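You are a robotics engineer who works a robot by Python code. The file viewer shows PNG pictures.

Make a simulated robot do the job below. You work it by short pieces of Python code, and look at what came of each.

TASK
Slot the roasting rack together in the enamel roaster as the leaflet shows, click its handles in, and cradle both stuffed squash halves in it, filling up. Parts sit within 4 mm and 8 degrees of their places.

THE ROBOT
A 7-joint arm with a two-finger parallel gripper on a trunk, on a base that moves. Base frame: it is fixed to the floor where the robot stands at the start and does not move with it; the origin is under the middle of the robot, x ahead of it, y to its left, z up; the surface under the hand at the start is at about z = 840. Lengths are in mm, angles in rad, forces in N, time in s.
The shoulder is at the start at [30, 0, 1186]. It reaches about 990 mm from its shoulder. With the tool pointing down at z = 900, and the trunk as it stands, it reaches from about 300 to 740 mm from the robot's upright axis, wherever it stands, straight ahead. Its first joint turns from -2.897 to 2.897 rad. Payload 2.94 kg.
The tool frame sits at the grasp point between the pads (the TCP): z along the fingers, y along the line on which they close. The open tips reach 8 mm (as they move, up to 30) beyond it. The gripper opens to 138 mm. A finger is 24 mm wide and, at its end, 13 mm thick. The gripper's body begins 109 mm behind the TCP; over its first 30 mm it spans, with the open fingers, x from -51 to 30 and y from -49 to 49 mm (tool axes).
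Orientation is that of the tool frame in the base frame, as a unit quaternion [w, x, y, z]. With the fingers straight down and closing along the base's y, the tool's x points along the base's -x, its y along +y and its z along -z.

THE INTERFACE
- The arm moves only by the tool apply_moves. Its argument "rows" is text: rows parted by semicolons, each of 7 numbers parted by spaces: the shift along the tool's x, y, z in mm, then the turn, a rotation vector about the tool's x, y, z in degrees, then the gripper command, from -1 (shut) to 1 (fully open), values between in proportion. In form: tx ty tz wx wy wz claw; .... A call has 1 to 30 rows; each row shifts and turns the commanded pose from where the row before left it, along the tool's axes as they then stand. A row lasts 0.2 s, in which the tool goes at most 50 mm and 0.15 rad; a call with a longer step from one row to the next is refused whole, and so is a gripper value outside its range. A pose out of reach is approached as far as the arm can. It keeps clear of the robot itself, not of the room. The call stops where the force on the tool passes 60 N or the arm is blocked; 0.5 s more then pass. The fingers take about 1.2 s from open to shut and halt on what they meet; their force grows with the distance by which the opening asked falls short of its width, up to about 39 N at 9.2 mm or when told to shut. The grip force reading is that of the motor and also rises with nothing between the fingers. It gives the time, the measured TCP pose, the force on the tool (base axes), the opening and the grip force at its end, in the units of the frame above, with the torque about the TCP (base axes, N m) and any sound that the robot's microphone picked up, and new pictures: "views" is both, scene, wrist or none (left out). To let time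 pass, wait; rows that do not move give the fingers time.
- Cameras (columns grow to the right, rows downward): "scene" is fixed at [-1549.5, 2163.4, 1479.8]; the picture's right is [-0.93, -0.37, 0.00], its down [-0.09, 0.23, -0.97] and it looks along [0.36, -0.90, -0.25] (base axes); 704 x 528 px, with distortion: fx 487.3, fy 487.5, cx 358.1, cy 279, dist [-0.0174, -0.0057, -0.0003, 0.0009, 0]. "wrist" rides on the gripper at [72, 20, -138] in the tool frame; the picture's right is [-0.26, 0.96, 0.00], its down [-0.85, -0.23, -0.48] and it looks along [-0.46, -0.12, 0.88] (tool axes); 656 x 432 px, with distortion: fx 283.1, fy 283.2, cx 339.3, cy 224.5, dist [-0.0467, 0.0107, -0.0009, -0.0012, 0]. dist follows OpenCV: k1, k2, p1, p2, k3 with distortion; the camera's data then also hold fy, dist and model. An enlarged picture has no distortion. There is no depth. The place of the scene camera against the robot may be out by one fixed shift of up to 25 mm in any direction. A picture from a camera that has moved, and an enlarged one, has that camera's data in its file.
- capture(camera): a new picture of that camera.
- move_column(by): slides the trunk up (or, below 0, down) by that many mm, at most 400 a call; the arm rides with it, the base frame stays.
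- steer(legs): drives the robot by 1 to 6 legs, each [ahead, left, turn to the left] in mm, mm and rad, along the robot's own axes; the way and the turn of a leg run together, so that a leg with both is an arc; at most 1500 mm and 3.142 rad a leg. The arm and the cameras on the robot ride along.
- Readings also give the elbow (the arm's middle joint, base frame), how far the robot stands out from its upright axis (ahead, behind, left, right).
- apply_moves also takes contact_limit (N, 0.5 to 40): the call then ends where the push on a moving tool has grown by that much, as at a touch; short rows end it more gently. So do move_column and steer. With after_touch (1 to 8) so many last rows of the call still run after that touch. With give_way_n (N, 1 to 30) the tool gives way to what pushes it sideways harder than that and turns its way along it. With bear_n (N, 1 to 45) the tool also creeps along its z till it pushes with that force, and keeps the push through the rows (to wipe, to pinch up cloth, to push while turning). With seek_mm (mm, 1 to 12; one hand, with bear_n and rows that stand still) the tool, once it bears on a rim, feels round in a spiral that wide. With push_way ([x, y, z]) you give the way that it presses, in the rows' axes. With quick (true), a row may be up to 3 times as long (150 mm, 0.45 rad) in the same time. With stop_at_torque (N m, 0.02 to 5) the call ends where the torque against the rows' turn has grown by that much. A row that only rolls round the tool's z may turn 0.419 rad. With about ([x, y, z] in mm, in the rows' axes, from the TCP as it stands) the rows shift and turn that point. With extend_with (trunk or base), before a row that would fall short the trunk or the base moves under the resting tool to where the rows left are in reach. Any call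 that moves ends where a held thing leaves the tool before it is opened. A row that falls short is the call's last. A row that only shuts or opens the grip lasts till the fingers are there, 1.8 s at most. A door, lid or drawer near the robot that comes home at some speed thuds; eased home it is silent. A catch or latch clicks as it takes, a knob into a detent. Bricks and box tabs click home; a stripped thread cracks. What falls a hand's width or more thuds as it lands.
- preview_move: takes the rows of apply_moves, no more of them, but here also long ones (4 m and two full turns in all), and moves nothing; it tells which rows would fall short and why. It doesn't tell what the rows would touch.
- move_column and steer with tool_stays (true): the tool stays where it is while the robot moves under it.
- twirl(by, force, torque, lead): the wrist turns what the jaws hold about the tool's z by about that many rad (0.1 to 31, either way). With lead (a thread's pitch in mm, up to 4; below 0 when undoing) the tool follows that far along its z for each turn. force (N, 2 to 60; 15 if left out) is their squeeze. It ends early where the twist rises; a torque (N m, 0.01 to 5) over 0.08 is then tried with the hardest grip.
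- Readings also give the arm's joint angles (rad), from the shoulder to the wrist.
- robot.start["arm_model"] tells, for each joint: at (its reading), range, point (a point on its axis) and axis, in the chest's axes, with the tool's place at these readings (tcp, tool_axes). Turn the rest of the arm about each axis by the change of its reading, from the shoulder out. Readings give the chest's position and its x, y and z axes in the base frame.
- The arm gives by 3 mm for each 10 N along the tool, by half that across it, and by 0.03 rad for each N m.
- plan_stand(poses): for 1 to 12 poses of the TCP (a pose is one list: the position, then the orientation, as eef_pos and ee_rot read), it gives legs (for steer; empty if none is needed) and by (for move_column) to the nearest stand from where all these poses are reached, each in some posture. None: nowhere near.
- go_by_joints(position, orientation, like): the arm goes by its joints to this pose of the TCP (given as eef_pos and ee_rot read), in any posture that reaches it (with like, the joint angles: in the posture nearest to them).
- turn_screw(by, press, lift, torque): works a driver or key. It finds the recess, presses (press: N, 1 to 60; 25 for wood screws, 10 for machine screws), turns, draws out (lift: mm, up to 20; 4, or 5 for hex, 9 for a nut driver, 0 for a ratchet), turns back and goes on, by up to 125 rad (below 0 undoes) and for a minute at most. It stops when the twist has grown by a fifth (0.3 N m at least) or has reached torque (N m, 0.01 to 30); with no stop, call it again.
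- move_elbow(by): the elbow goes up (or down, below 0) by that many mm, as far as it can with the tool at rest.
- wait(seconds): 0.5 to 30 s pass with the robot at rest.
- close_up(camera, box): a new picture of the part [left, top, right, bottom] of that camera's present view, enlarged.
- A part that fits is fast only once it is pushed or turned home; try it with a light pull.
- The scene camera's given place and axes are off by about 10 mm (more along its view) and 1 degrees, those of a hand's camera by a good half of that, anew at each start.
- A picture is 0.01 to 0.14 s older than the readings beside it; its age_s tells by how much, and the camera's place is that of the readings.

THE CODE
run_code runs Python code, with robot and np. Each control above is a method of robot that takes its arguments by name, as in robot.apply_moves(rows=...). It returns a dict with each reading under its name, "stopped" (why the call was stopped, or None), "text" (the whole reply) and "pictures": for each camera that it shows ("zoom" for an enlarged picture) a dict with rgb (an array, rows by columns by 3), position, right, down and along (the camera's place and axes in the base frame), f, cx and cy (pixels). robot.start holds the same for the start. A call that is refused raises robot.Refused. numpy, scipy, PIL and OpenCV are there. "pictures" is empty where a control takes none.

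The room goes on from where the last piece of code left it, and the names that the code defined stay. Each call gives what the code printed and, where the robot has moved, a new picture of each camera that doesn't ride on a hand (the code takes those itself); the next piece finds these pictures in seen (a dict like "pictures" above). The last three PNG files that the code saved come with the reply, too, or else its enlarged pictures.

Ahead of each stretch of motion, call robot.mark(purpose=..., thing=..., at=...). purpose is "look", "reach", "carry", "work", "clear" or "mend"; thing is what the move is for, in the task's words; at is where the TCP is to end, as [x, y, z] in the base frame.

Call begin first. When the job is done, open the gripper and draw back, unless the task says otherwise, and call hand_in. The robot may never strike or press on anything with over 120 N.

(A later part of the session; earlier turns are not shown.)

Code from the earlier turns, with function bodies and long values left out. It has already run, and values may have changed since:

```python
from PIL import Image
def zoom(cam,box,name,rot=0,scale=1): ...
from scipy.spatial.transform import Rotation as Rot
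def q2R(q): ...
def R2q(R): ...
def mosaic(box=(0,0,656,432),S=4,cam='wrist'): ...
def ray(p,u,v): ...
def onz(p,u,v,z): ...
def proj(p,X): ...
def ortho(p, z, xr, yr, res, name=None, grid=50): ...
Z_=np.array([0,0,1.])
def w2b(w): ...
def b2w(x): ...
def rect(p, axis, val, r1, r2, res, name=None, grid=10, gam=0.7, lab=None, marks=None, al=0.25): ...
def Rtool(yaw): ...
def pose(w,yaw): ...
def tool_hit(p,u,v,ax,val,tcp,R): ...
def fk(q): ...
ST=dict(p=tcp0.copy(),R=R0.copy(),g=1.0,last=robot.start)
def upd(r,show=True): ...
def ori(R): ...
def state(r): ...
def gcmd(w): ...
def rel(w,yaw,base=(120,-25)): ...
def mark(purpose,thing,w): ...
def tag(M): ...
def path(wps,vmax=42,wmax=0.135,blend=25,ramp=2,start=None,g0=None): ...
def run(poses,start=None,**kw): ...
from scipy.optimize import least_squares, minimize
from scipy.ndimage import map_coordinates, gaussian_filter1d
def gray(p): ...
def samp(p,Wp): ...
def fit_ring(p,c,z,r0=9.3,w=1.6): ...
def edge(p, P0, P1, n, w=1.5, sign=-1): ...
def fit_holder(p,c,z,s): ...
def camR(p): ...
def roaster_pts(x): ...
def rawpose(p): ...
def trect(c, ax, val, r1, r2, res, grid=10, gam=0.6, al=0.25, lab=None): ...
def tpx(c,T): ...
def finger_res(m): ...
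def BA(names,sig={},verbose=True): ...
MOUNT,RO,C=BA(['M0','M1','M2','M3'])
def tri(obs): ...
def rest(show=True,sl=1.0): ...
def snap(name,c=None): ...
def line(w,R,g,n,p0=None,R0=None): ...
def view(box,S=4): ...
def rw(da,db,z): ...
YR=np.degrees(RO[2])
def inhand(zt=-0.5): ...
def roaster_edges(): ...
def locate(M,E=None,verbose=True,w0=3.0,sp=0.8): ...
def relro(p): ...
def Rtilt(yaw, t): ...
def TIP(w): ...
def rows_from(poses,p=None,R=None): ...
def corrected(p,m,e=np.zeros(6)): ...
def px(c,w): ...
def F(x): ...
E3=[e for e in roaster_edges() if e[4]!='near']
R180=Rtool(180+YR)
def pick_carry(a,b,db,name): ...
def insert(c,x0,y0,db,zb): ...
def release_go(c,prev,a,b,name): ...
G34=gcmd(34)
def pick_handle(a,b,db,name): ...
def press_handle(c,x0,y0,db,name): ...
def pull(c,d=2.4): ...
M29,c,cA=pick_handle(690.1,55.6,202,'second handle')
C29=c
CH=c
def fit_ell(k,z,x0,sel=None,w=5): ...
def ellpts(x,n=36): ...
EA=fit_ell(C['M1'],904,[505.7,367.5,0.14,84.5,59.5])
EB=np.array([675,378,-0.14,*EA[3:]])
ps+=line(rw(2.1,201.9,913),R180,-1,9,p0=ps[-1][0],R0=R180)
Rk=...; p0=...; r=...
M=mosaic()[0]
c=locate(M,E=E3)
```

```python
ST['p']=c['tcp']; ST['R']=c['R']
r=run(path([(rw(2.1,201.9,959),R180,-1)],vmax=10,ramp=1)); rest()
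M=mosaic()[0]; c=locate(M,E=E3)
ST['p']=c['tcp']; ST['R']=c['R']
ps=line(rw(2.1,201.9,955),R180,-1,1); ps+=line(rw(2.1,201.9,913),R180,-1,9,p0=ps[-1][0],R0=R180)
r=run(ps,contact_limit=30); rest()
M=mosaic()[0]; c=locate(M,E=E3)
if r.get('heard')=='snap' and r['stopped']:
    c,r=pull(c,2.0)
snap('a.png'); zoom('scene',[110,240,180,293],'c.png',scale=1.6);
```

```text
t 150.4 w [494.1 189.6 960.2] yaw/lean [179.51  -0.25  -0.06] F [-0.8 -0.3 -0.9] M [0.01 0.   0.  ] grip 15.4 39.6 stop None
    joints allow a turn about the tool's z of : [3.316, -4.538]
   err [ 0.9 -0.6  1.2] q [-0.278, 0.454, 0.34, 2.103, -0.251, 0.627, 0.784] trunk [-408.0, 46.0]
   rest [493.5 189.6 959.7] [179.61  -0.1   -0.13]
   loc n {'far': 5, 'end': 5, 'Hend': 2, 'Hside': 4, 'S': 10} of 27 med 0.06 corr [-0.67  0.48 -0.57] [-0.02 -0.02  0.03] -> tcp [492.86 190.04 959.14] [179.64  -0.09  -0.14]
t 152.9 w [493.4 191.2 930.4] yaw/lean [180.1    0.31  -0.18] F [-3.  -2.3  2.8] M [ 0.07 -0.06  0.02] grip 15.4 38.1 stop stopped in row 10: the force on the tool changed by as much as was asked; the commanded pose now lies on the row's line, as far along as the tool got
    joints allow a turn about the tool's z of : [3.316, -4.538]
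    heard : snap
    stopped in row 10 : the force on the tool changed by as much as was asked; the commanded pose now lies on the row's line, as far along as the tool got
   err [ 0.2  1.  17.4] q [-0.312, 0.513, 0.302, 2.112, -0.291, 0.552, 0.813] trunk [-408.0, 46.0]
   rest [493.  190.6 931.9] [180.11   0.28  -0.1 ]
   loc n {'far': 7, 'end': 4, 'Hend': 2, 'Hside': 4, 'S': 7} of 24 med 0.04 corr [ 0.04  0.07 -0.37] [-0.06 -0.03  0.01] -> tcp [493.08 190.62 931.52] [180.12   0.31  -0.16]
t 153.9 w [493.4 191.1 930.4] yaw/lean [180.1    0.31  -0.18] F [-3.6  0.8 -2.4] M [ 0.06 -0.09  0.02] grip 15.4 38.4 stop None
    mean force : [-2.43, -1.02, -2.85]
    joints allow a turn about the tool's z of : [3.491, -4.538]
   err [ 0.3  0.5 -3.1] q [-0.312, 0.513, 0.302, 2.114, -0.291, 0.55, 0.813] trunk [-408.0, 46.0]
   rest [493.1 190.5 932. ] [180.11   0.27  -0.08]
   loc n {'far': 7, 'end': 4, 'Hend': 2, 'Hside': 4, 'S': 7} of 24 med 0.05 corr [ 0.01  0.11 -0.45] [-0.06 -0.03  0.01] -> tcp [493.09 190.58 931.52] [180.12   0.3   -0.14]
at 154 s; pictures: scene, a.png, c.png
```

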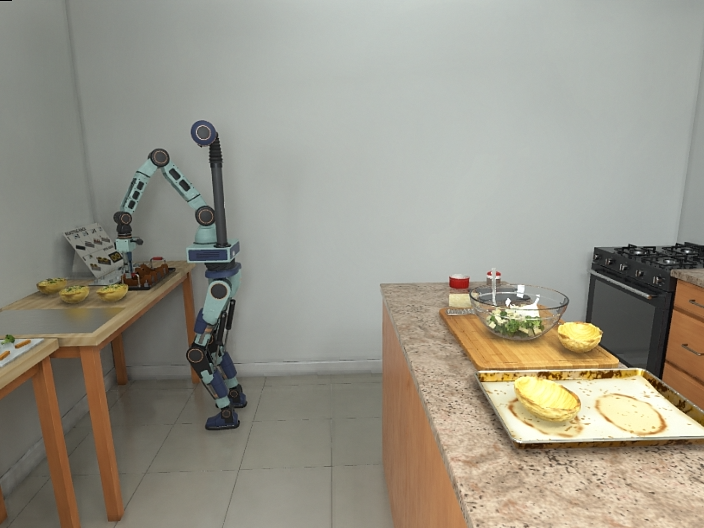

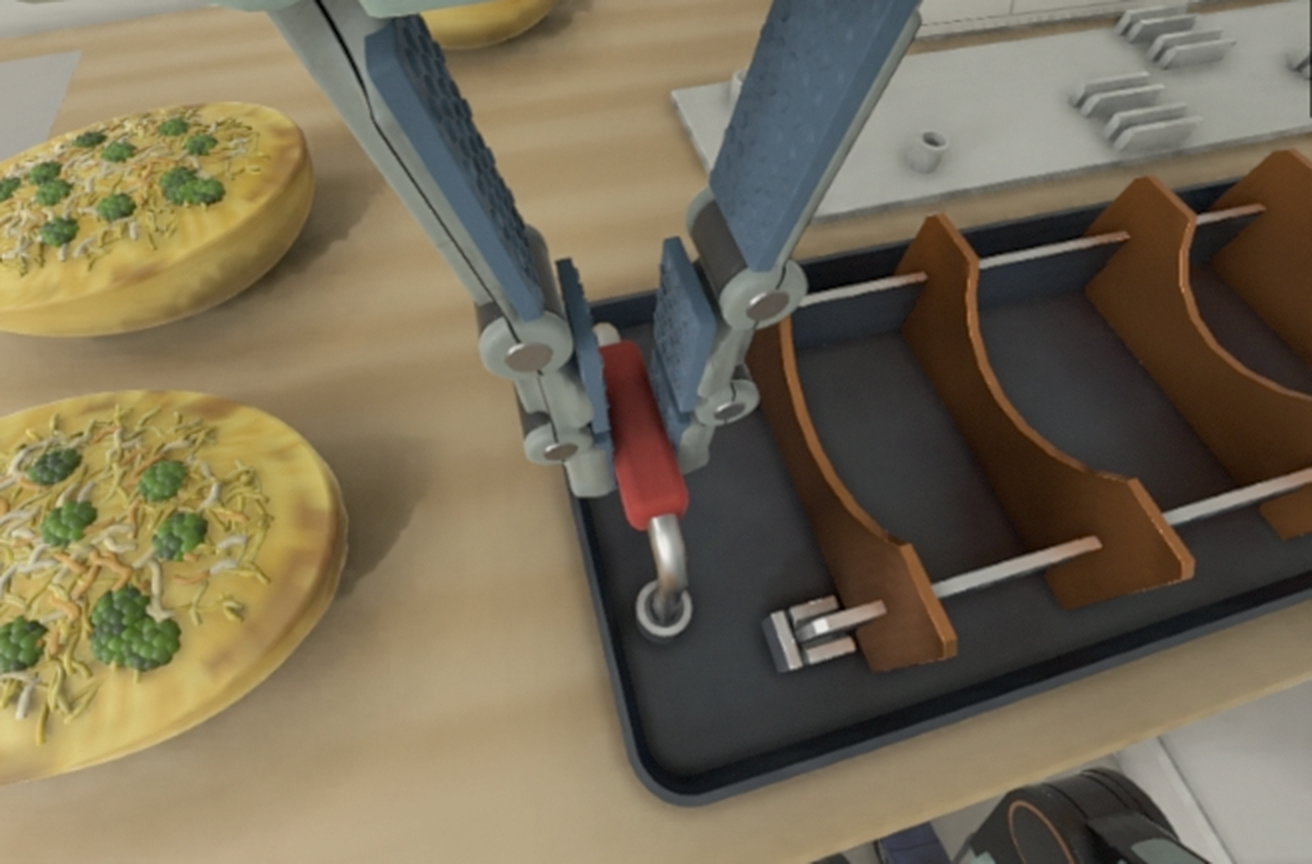

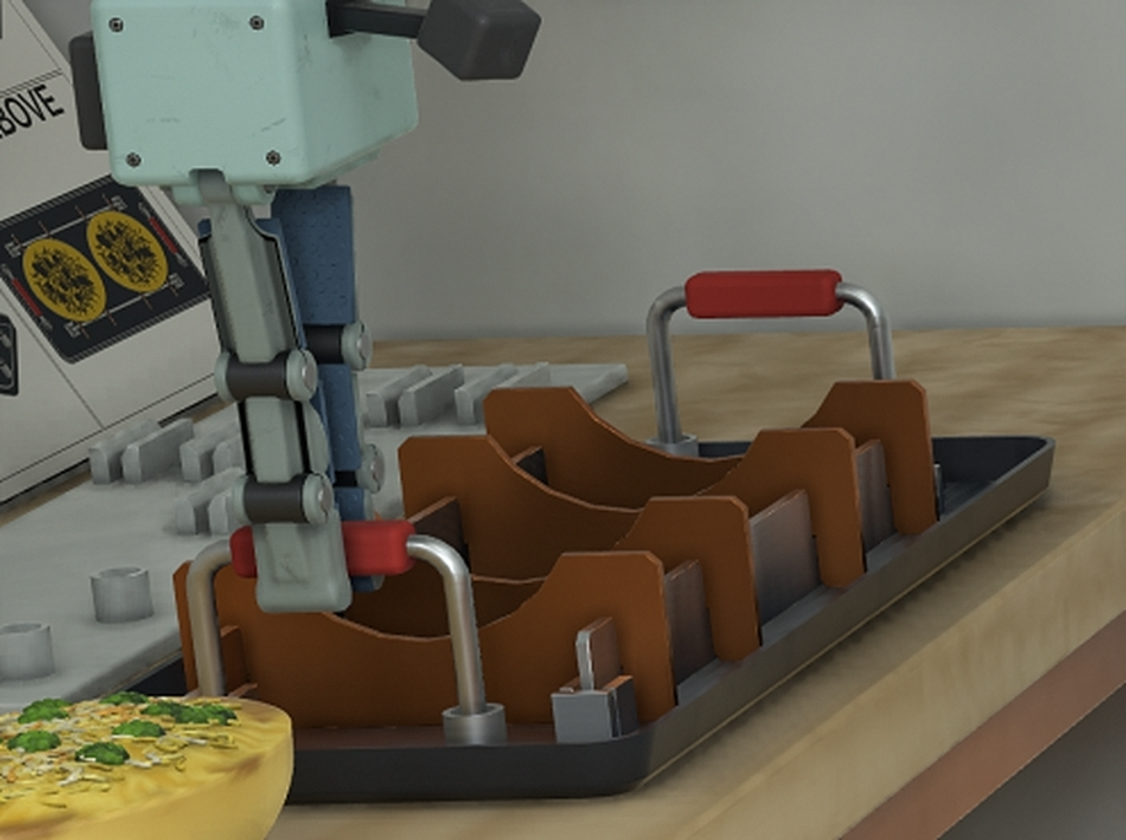

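```python
ST['p']=c['tcp']+Z_*0.8; ST['R']=c['R']; w0=b2w(ST['p'])
mark('clear','second handle',w0+[0,0,50])
r=run([(ST['p'],ST['R'],G34)])
RA=Rtool(261.2)
mark('reach','first stuffed squash half',[505.9,368.2,898])
ps=path([([w0[0],w0[1],980],R180,G34),([505.9,368.2,968],RA,1),([505.9,368.2,935],RA,1)],vmax=32,wmax=0.14,blend=14,ramp=2,start=ST['cmd'])
print(len(ps))
r=run(ps,start=ST['cmd']); rest(); snap('a.png')
M31=mosaic()[0]; c=corrected(M31,MOUNT); C31=c
E1=fit_ell(c,904,EA)
rect(c,'z',904,(420,760),(260,480),0.36,'b.png',grid=10,lab=20,al=0.12,marks=ellpts(E1)+ellpts(EB));
```

```text
t 154.7 w [494.6 190.6 932.2] yaw/lean [180.1    0.31  -0.18] F [ 0.  -0.2  0.4] M [-0.   -0.01 -0.04] grip 33.7 0.1 stop None
    mean force : [-0.92, -0.09, -0.54]
    joints allow a turn about the tool's z of : [3.491, -4.538]
   err [ 1.5 -0.  -0.1] q [-0.311, 0.51, 0.304, 2.114, -0.29, 0.553, 0.812] trunk [-408.0, 46.0]
15
t 158.1 w [507.3 368.4 935.9] yaw/lean [260.87  -0.52   0.24] F [ 0.3  0.4 -0.5] M [0.   0.01 0.  ] grip 138.0 0.2 stop None
    joints allow a turn about the tool's z of : [4.363, -3.142]
   err [1.4 0.2 0.9] q [-0.405, 0.826, 0.62, 1.641, -0.579, 0.869, -0.169] trunk [-408.0, 46.0]
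   rest [506.8 368.2 935.8] [260.87  -0.51   0.27]
[506.32 369.27] 8.43 [85.23 58.9 ] 120 0.13
at 158 s; pictures: scene, a.png, b.png
```

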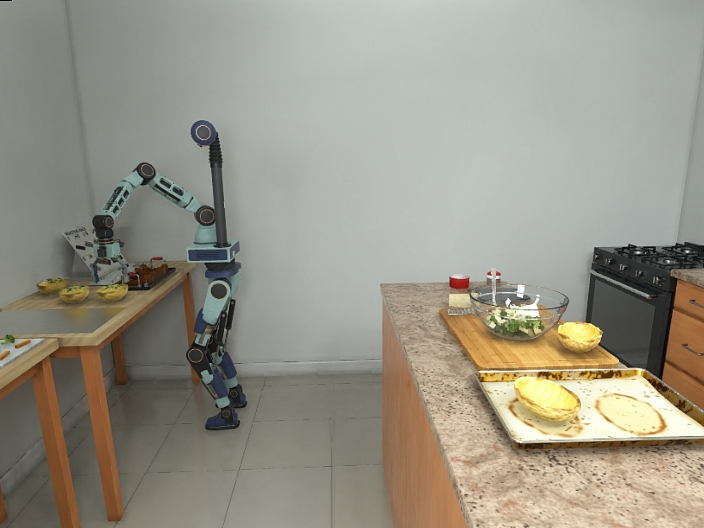

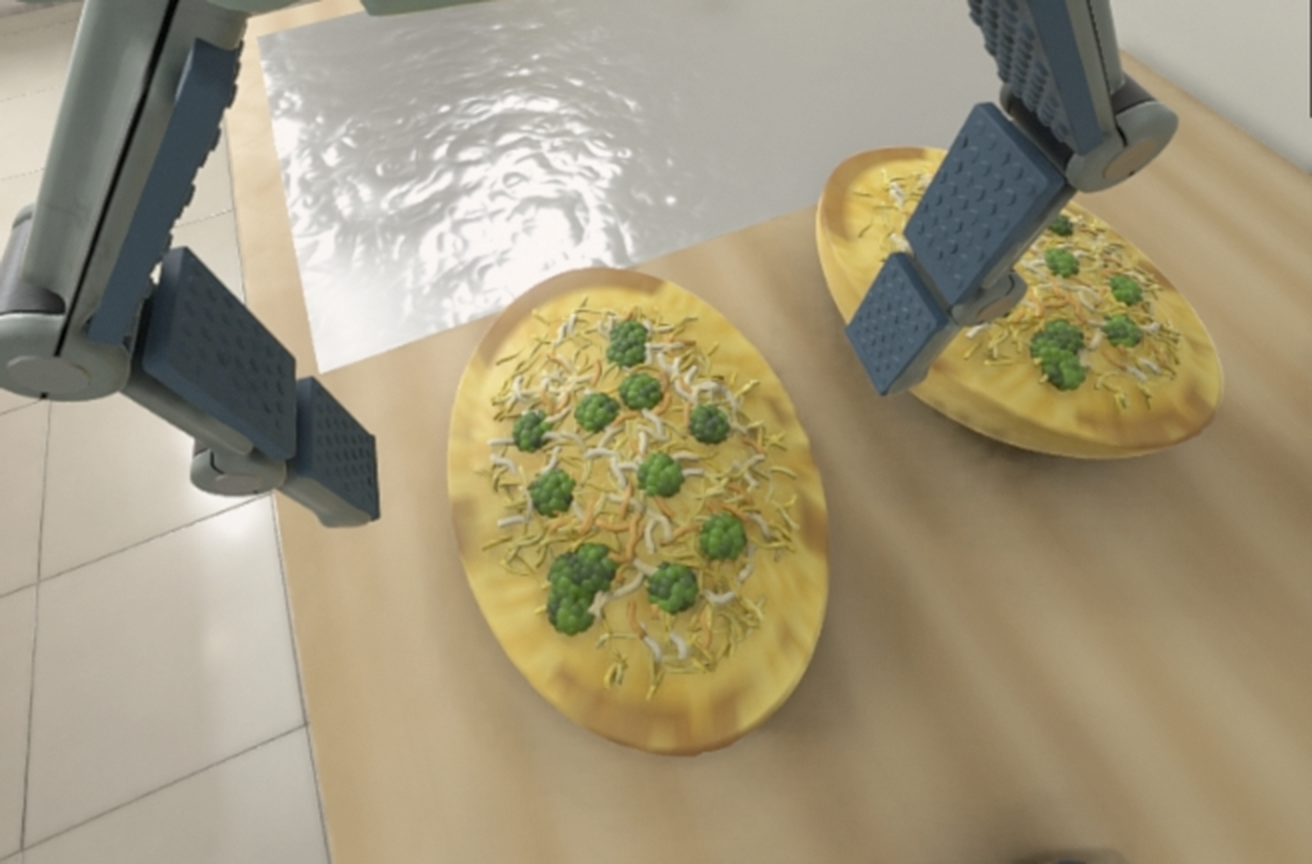

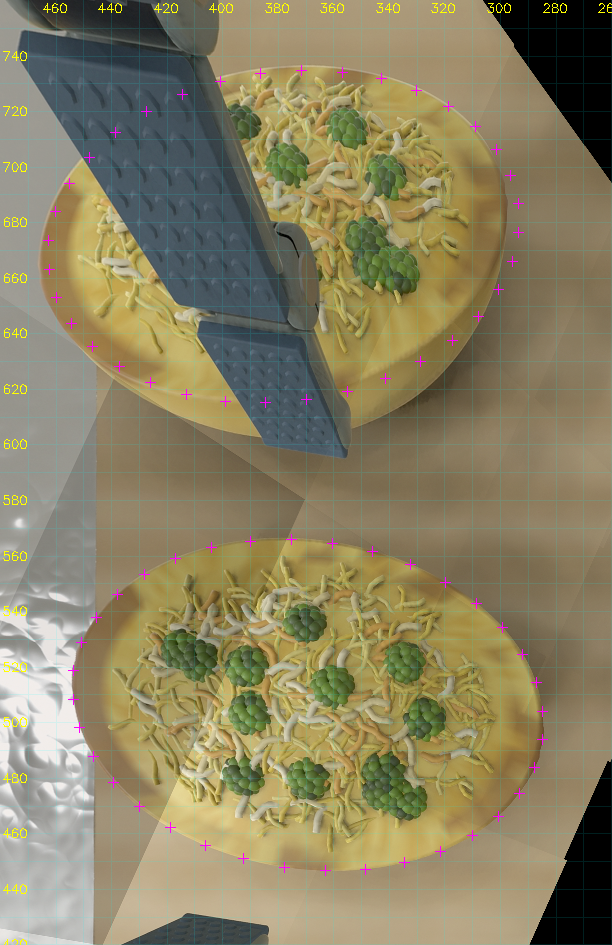

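```python
def fit3(k,x0,w=5,occl=True,verbose=True):
    x=np.array(x0,float); AX=(85.1,59.0)
    def fr(y): return (Rot.from_rotvec([0,0,-y[3]])*Rot.from_rotvec([y[4],y[5],0])).as_matrix()
    th=np.linspace(0,2*np.pi,120,endpoint=False); cam=b2w(k['position'])
    Pl=np.stack([np.sin(th)*AX[1],np.cos(th)*AX[0],0*th],1); Nl=np.stack([np.sin(th)/AX[1],np.cos(th)/AX[0],0*th],1); Nl/=np.linalg.norm(Nl,axis=1)[:,None]
    for it in range(5):
        Rr=fr(x); P=x[:3]+Pl@Rr.T; N=Nl@Rr.T
        keep=(((cam-P)*N).sum(1)/(cam[2]-x[2]))<0.15
        if occl: keep&=np.abs(Pl[:,1]-10)>32
        t=np.arange(-w,w,0.1); Q=P[:,None,:]+t[None,:,None]*N[:,None,:]; uv=proj(k,w2b(Q))
        ch=[map_coordinates(k['rgb'][...,i].astype(float),[uv[...,1],uv[...,0]],order=1) for i in range(3)]; keep&=(sum(ch).min(1)>3)
        g=sum(np.abs(gaussian_filter1d(q,2,axis=1,order=1)) for q in ch); D=Q[np.arange(120),g.argmax(1)][keep]-cam
        def f(y):
            Rr=fr(y); o=(cam-y[:3])@Rr; d=D@Rr; H=o-d*(o[2]/d[:,2])[:,None]
            return np.r_[(np.hypot(H[:,1]/AX[0],H[:,0]/AX[1])-1)*70,y[4:]/0.2]
        s=least_squares(f,x,loss='cauchy',f_scale=0.4,x_scale=[1,1,1,.02,.02,.02]); x=s.x; w=max(1.8,w*0.7)
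    if verbose: print('   squash',x[:3].round(2),'rel',relro(w2b(x[:3])).round(2),'yaw,pitch,roll',np.degrees(x[3:]).round(2),len(D),np.median(np.abs(s.fun)).round(2),'in tool',(k['R'].T@(w2b(x[:3])-k['tcp'])).round(2))
    return x
xa=fit3(C31,[506.3,369.2,904,0.147,0,0],occl=False)
xb=fit3(C31,[676,381,904,-0.14,0,0],occl=False)
GQ=gcmd(110.5)
def grab(a,b,Rq,db,name):
    P=w2b([a,b,898])
    r=run(path([([a,b,898],Rq,gcmd(130))],vmax=16,ramp=1)+[(P,Rq,gcmd(124))]+[(P,Rq,GQ)]*3); rest()
    assert 112<r['grip_width']<121
    w0=b2w(ST['p']); mark('carry',name,rw(0,db,922.5))
    r=run(line(w0+[0,0,12],ST['R'],GQ,2)+[(w2b(w0+[0,0,12]),ST['R'],GQ)]*3); rest(); snap('a.png')
    c=corrected(mosaic()[0],MOUNT); w=b2w(c['tcp'])
    x=fit3(c,[w[0],w[1],w[2]+6,np.radians(270-ori(c['R'])[0]),0,0])
    zoom('scene',[50,255,160,320],'c.png',scale=1.6)
    return c,x
c,x=grab(506.3,369.2,Rtool(261.6),-93.3,'first stuffed squash half')
```

```text
squash [502.09 369.57 903.31] rel [ 10.3  381.31 903.31] yaw,pitch,roll [  3.83  -0.16 -12.27] 120 0.14 in tool [-0.51  4.51 32.58]
   squash [676.98 380.92 902.87] rel [185.15 393.29 902.87] yaw,pitch,roll [-15.19   1.48  -1.02] 75 0.16 in tool [ -39.45 -166.36   31.5 ]
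t 160.5 w [508.6 370.8 898.8] yaw/lean [262.01   0.01  -0.26] F [-0.7  0.7  0.4] M [ 0.    0.   -0.01] grip 119.2 31.2 stop None
    mean force : [-0.64, -0.21, 0.87]
    joints allow a turn about the tool's z of : [4.363, -3.142]
   err [2.3 1.6 0.8] q [-0.445, 0.89, 0.574, 1.63, -0.625, 0.817, -0.154] trunk [-408.0, 46.0]
   rest [508.2 369.6 899.7] [261.94   0.01  -0.34]
t 161.6 w [506.2 368.6 912.1] yaw/lean [262.01   0.01  -0.26] F [-0.7  0.1 -3.9] M [-0.03 -0.01  0.01] grip 119.2 30.9 stop None
    mean force : [-0.25, 0.08, -3.81]
    joints allow a turn about the tool's z of : [4.363, -3.142]
   err [-2.  -1.   0.4] q [-0.435, 0.867, 0.585, 1.634, -0.609, 0.836, -0.162] trunk [-408.0, 46.0]
   rest [507.2 368.4 910.9] [262.04   0.01  -0.28]
   squash [507.01 367.25 915.38] rel [ 15.23 379.01 915.38] yaw,pitch,roll [ 8.05  0.52 -0.73] 92 0.11 in tool [ 1.18  0.08 -4.51]
at 162 s; pictures: scene, a.png, c.png
```

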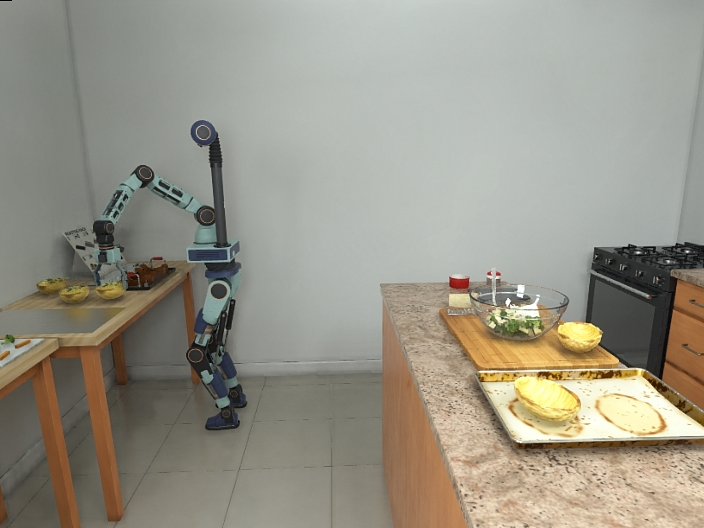

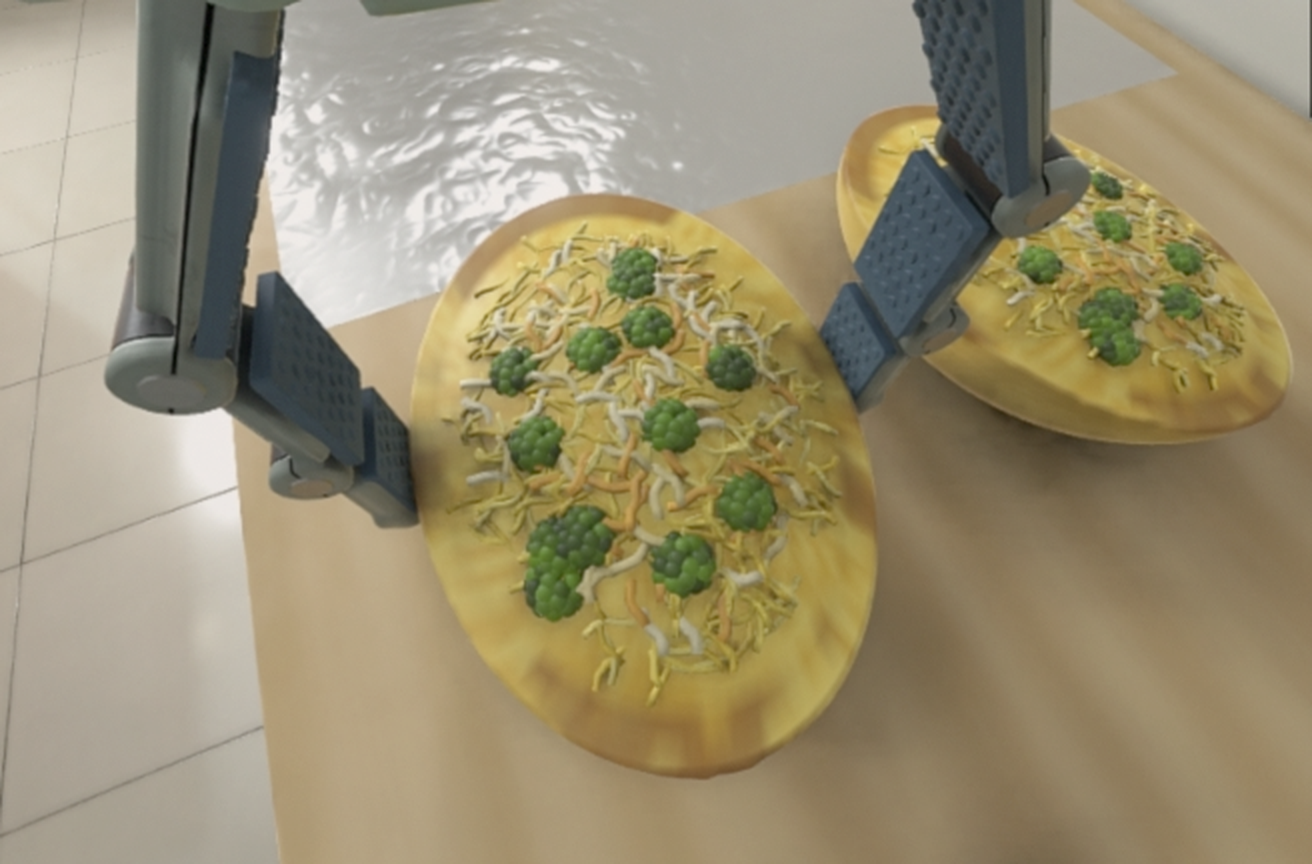

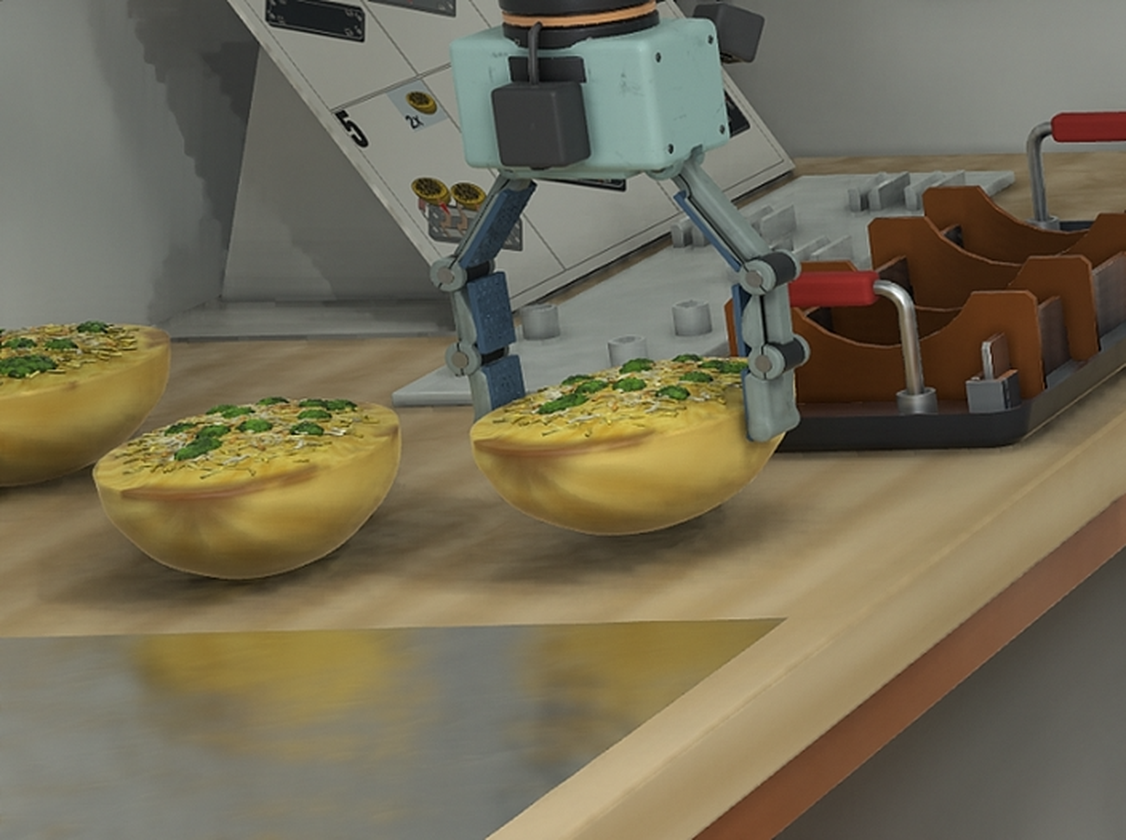

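```python
w0=b2w(ST['p']); Rt=Rtool(270+YR)
ps=path([([w0[0]-3,w0[1]-25,1006],Rtool(264),GQ),(rw(0,40,1002),Rt,GQ),(rw(0,-92.1,980),Rt,GQ),(rw(0,-92.1,938),Rt,GQ)],vmax=27,blend=22,ramp=3)
print(len(ps))
r=run(ps); rest(); snap('a.png')
M32=mosaic()[0]; c=locate(M32,E=E3); w=b2w(c['tcp'])
x=fit3(c,[w[0],w[1],w[2]+5,0,0,0])
rect(c,'z',907.2,(390,590),(-220,220),0.33,'b.png',grid=10,lab=20,al=0.1,marks=[rw(s,k,0) for k in(-133.5,-53.1,53.1,133.5) for s in(-73.7,73.7)]);
zoom('scene',[110,235,180,288],'c.png',scale=1.6);
```

```text
25
t 167.0 w [ 488.9 -101.9  935.5] yaw/lean [269.33   0.22  -0.13] F [ 0.1 -0.6 -3.6] M [ 0.02 -0.02  0.  ] grip 119.2 30.0 stop None
    joints allow a turn about the tool's z of : [5.76, -2.269]
   err [-1.1  1.9 -2.5] q [0.747, 0.452, 0.6, 2.311, -0.536, 0.506, -1.288] trunk [-408.0, 46.0]
   rest [ 487.3 -102.6  935.3] [269.31   0.32  -0.18]
   loc n {'far': 8, 'end': 5, 'S': 17, 'Hend': 3, 'Hside': 2} of 38 med 0.06 corr [ 0.34 -0.58 -0.03] [ 0.02 -0.04 -0.  ] -> tcp [ 487.61 -103.21  935.26] [269.31   0.36  -0.16]
   squash [ 488.04 -104.2   940.73] rel [ -2.02 -92.5  940.73] yaw,pitch,roll [1.72 0.1  0.28] 92 0.1 in tool [ 0.99 -0.48 -5.46]
at 167 s; pictures: scene, a.png, b.png, c.png
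```

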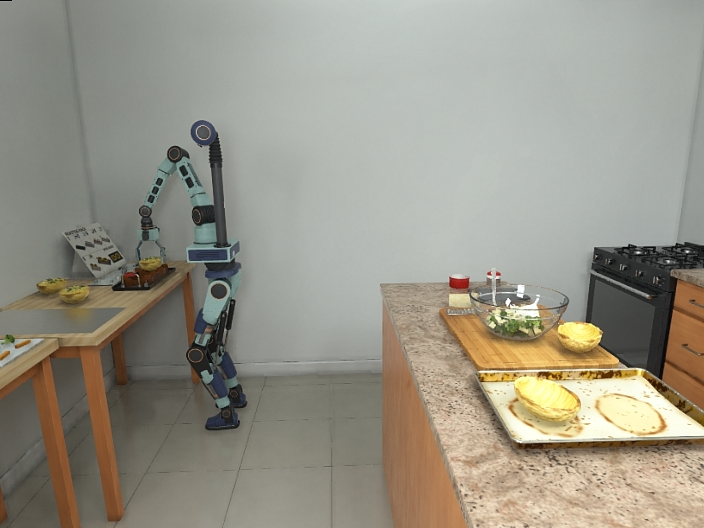

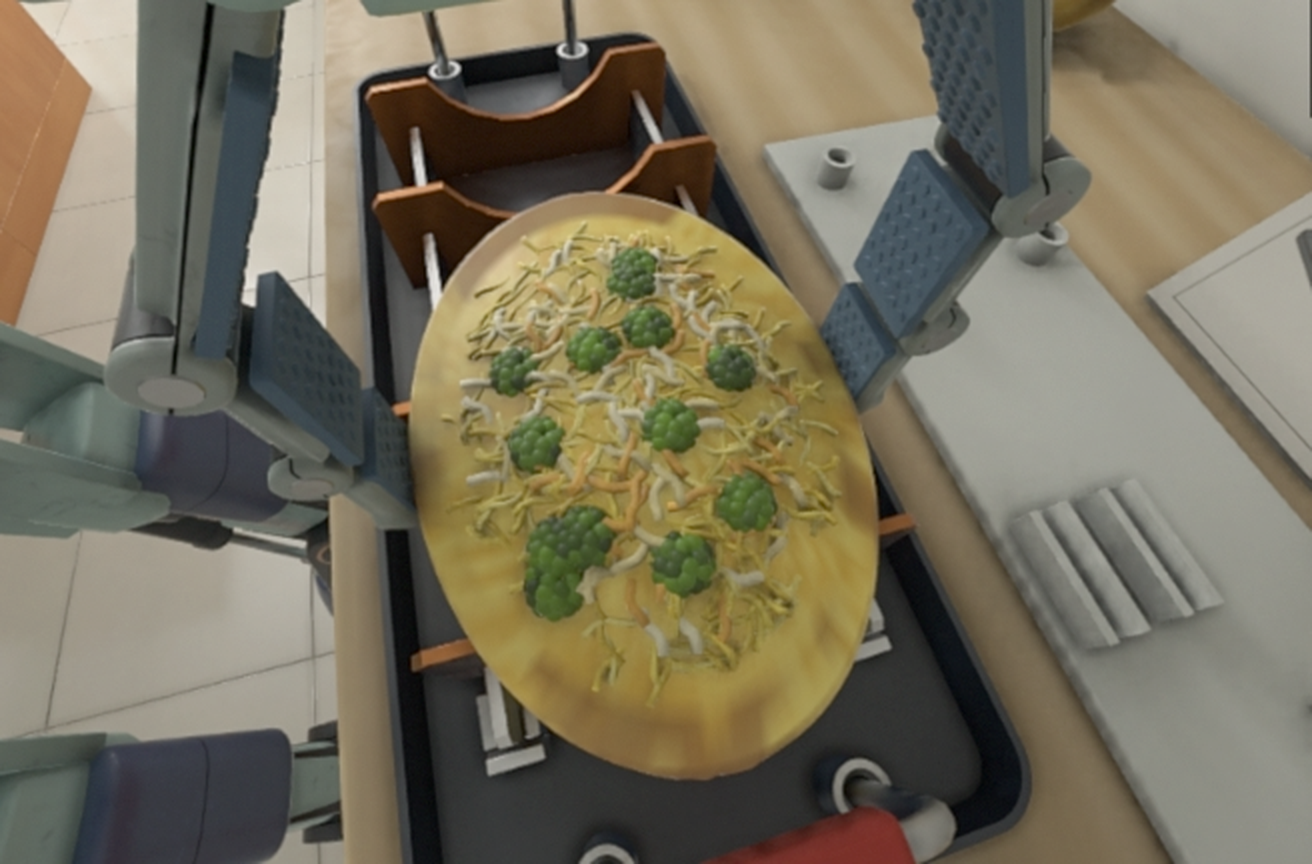

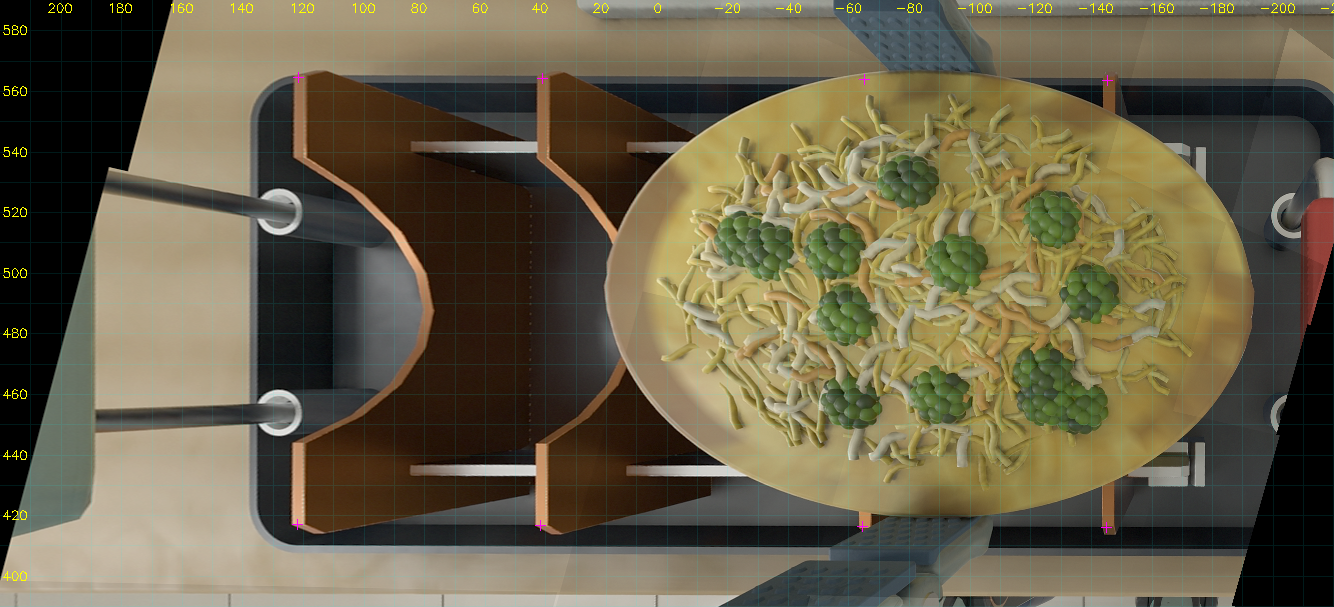

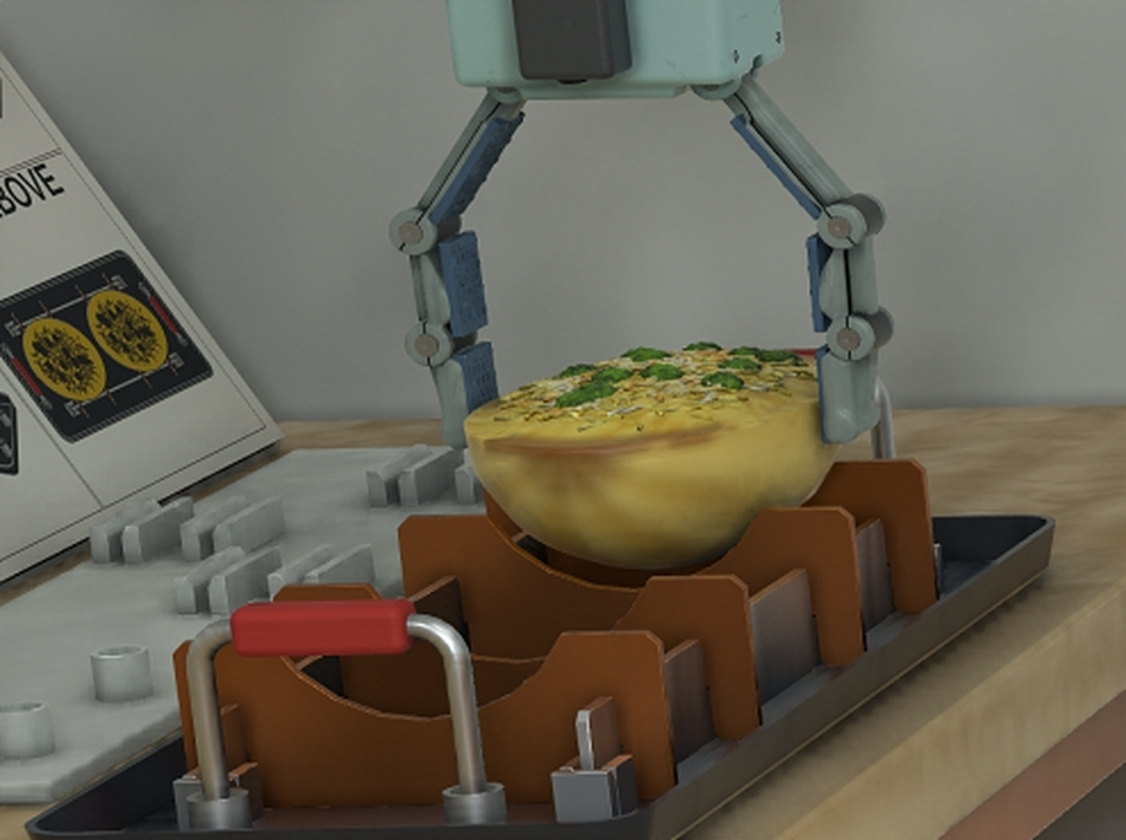

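```python
def seat(c,x,db,dyaw):
    ST['p']=c['tcp']; ST['R']=c['R']; w=b2w(c['tcp']); d=rw(0,db,0)[:2]-x[:2]; Rq=Rtool(ori(c['R'])[0]+dyaw)
    ps=line([*(w[:2]+d),w[2]-4],Rq,GQ,2); ps+=line([*(w[:2]+d),914],Rq,GQ,6,p0=ps[-1][0],R0=Rq)
    r=run(ps,contact_limit=5); rest(); snap('a.png')
    c=locate(mosaic()[0],E=E3); w=b2w(c['tcp']); x=fit3(c,[w[0],w[1],w[2]+5,0,0,0])
    zoom('scene',[110,235,180,288],'c.png',scale=1.6)
    return c,x
c,x=seat(c,x,-93.5,1.2)
```

```text
t 168.6 w [ 491.3 -104.2  927.6] yaw/lean [270.57  -0.09   0.35] F [ 0.5 -0.  -2.7] M [-0.    0.01  0.02] grip 119.2 31.0 stop stopped in row 5: the force on the tool changed by as much as was asked; the commanded pose now lies on the row's line, as far along as the tool got
    joints allow a turn about the tool's z of : [5.934, -2.269]
    stopped in row 5 : the force on the tool changed by as much as was asked; the commanded pose now lies on the row's line, as far along as the tool got
   err [ 1.7 -0.  13.6] q [0.74, 0.482, 0.59, 2.295, -0.555, 0.504, -1.3] trunk [-407.0, 46.0]
   rest [ 490.6 -104.1  926.8] [270.53  -0.03   0.18]
   loc n {'far': 9, 'end': 2, 'S': 19, 'Hend': 3, 'Hside': 3} of 40 med 0.06 corr [-0.35 -0.54  1.15] [-0.02 -0.06  0.06] -> tcp [ 490.28 -104.59  927.96] [270.59   0.03   0.15]
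   squash [ 490.34 -105.63  933.13] rel [  0.28 -93.93 933.13] yaw,pitch,roll [-0.18  0.35 -0.45] 92 0.08 in tool [ 1.02 -0.05 -5.17]
at 169 s; pictures: scene, a.png, c.png
```

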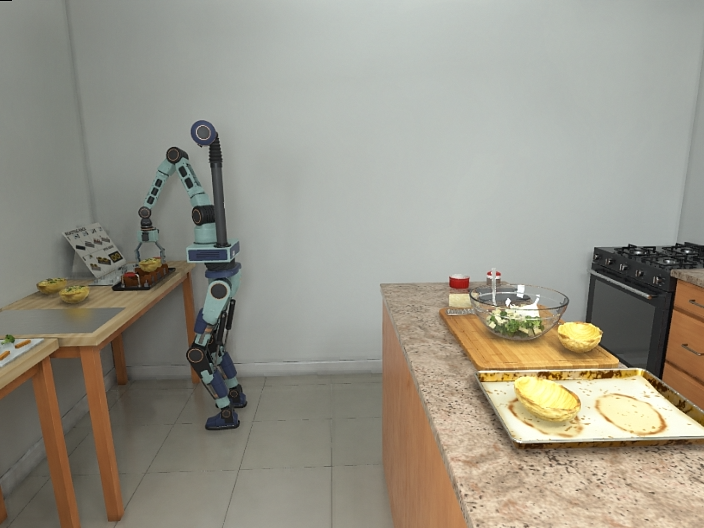

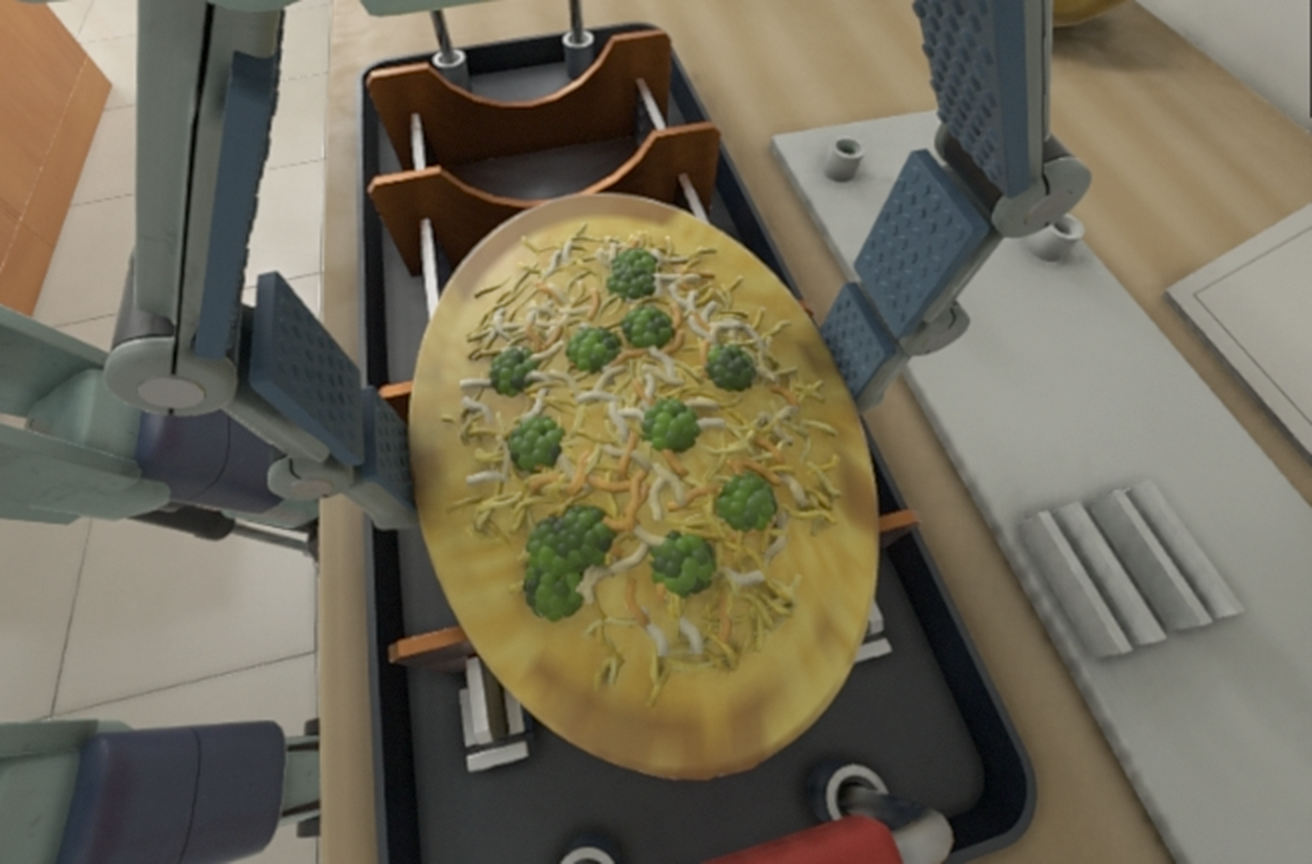

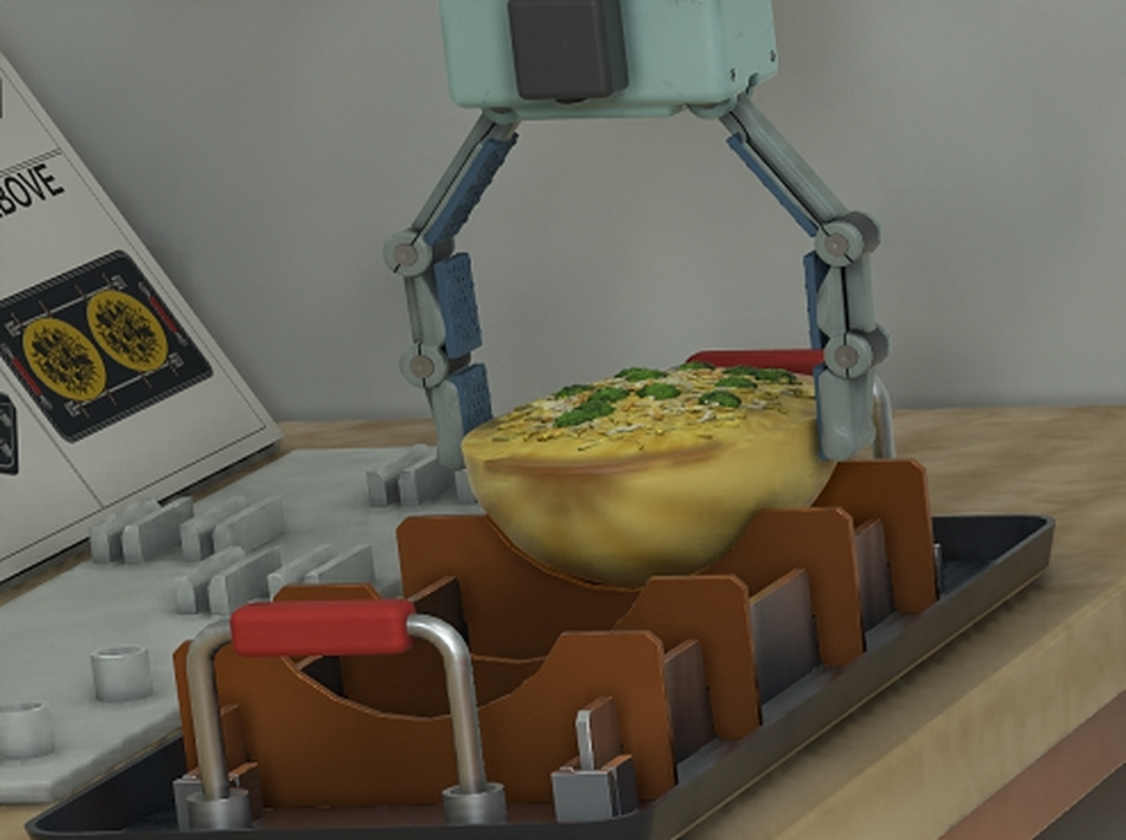

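```python
def letgo(c,name):
    ST['p']=c['tcp']; ST['R']=c['R']; P=c['tcp']-Z_*1.6; Rk=c['R']
    mark('clear',name,b2w(P)+[0,0,60])
    r=run([(P,Rk,GQ)]*2+[(P,Rk,gcmd(124)),(P,Rk,1)]); rest(); snap('a.png')
    c=locate(mosaic()[0],E=E3); w=b2w(c['tcp']); x=fit3(c,[w[0],w[1],w[2]+5,0,0,0])
    zoom('scene',[110,235,180,288],'c.png',scale=1.6)
    return c,x
c,x=letgo(c,'first stuffed squash half')
RB=Rtool(285)
ST['p']=c['tcp']; ST['R']=c['R']; w0=b2w(ST['p'])
ps=path([([w0[0],w0[1],985],Rt,1),([660,340,980],Rtool(283),1),([677,381,962],RB,1),([677,381,935],RB,1)],vmax=40,blend=16,ramp=2)
print(len(ps),robot.preview_move(rows=rows_from(ps))['text'])
```

```text
t 169.9 w [ 489.8 -105.1  925.9] yaw/lean [270.57   0.03   0.16] F [ 0.2 -0.1  0.1] M [-0.01 -0.02  0.03] grip 138.0 0.1 stop None
    mean force : [0.39, -0.17, 0.4]
    joints allow a turn about the tool's z of : [5.934, -2.269]
   err [-0.5 -0.5 -0.5] q [0.735, 0.483, 0.581, 2.3, -0.564, 0.496, -1.293] trunk [-407.0, 46.0]
   rest [ 489.8 -105.5  925.1] [270.62  -0.03   0.17]
   loc n {'far': 9, 'end': 3, 'S': 19, 'Hend': 3, 'Hside': 3} of 40 med 0.07 corr [-0.48  0.38  0.82] [-0.11 -0.13  0.02] -> tcp [ 489.28 -105.08  925.92] [270.64   0.1    0.06]
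   squash [ 490.09 -105.59  932.92] rel [  0.03 -93.89 932.92] yaw,pitch,roll [-0.32  0.32 -0.73] 92 0.09 in tool [ 0.51 -0.82 -7.  ]
18 every row is in reach
at 170 s; pictures: scene, a.png, c.png
```

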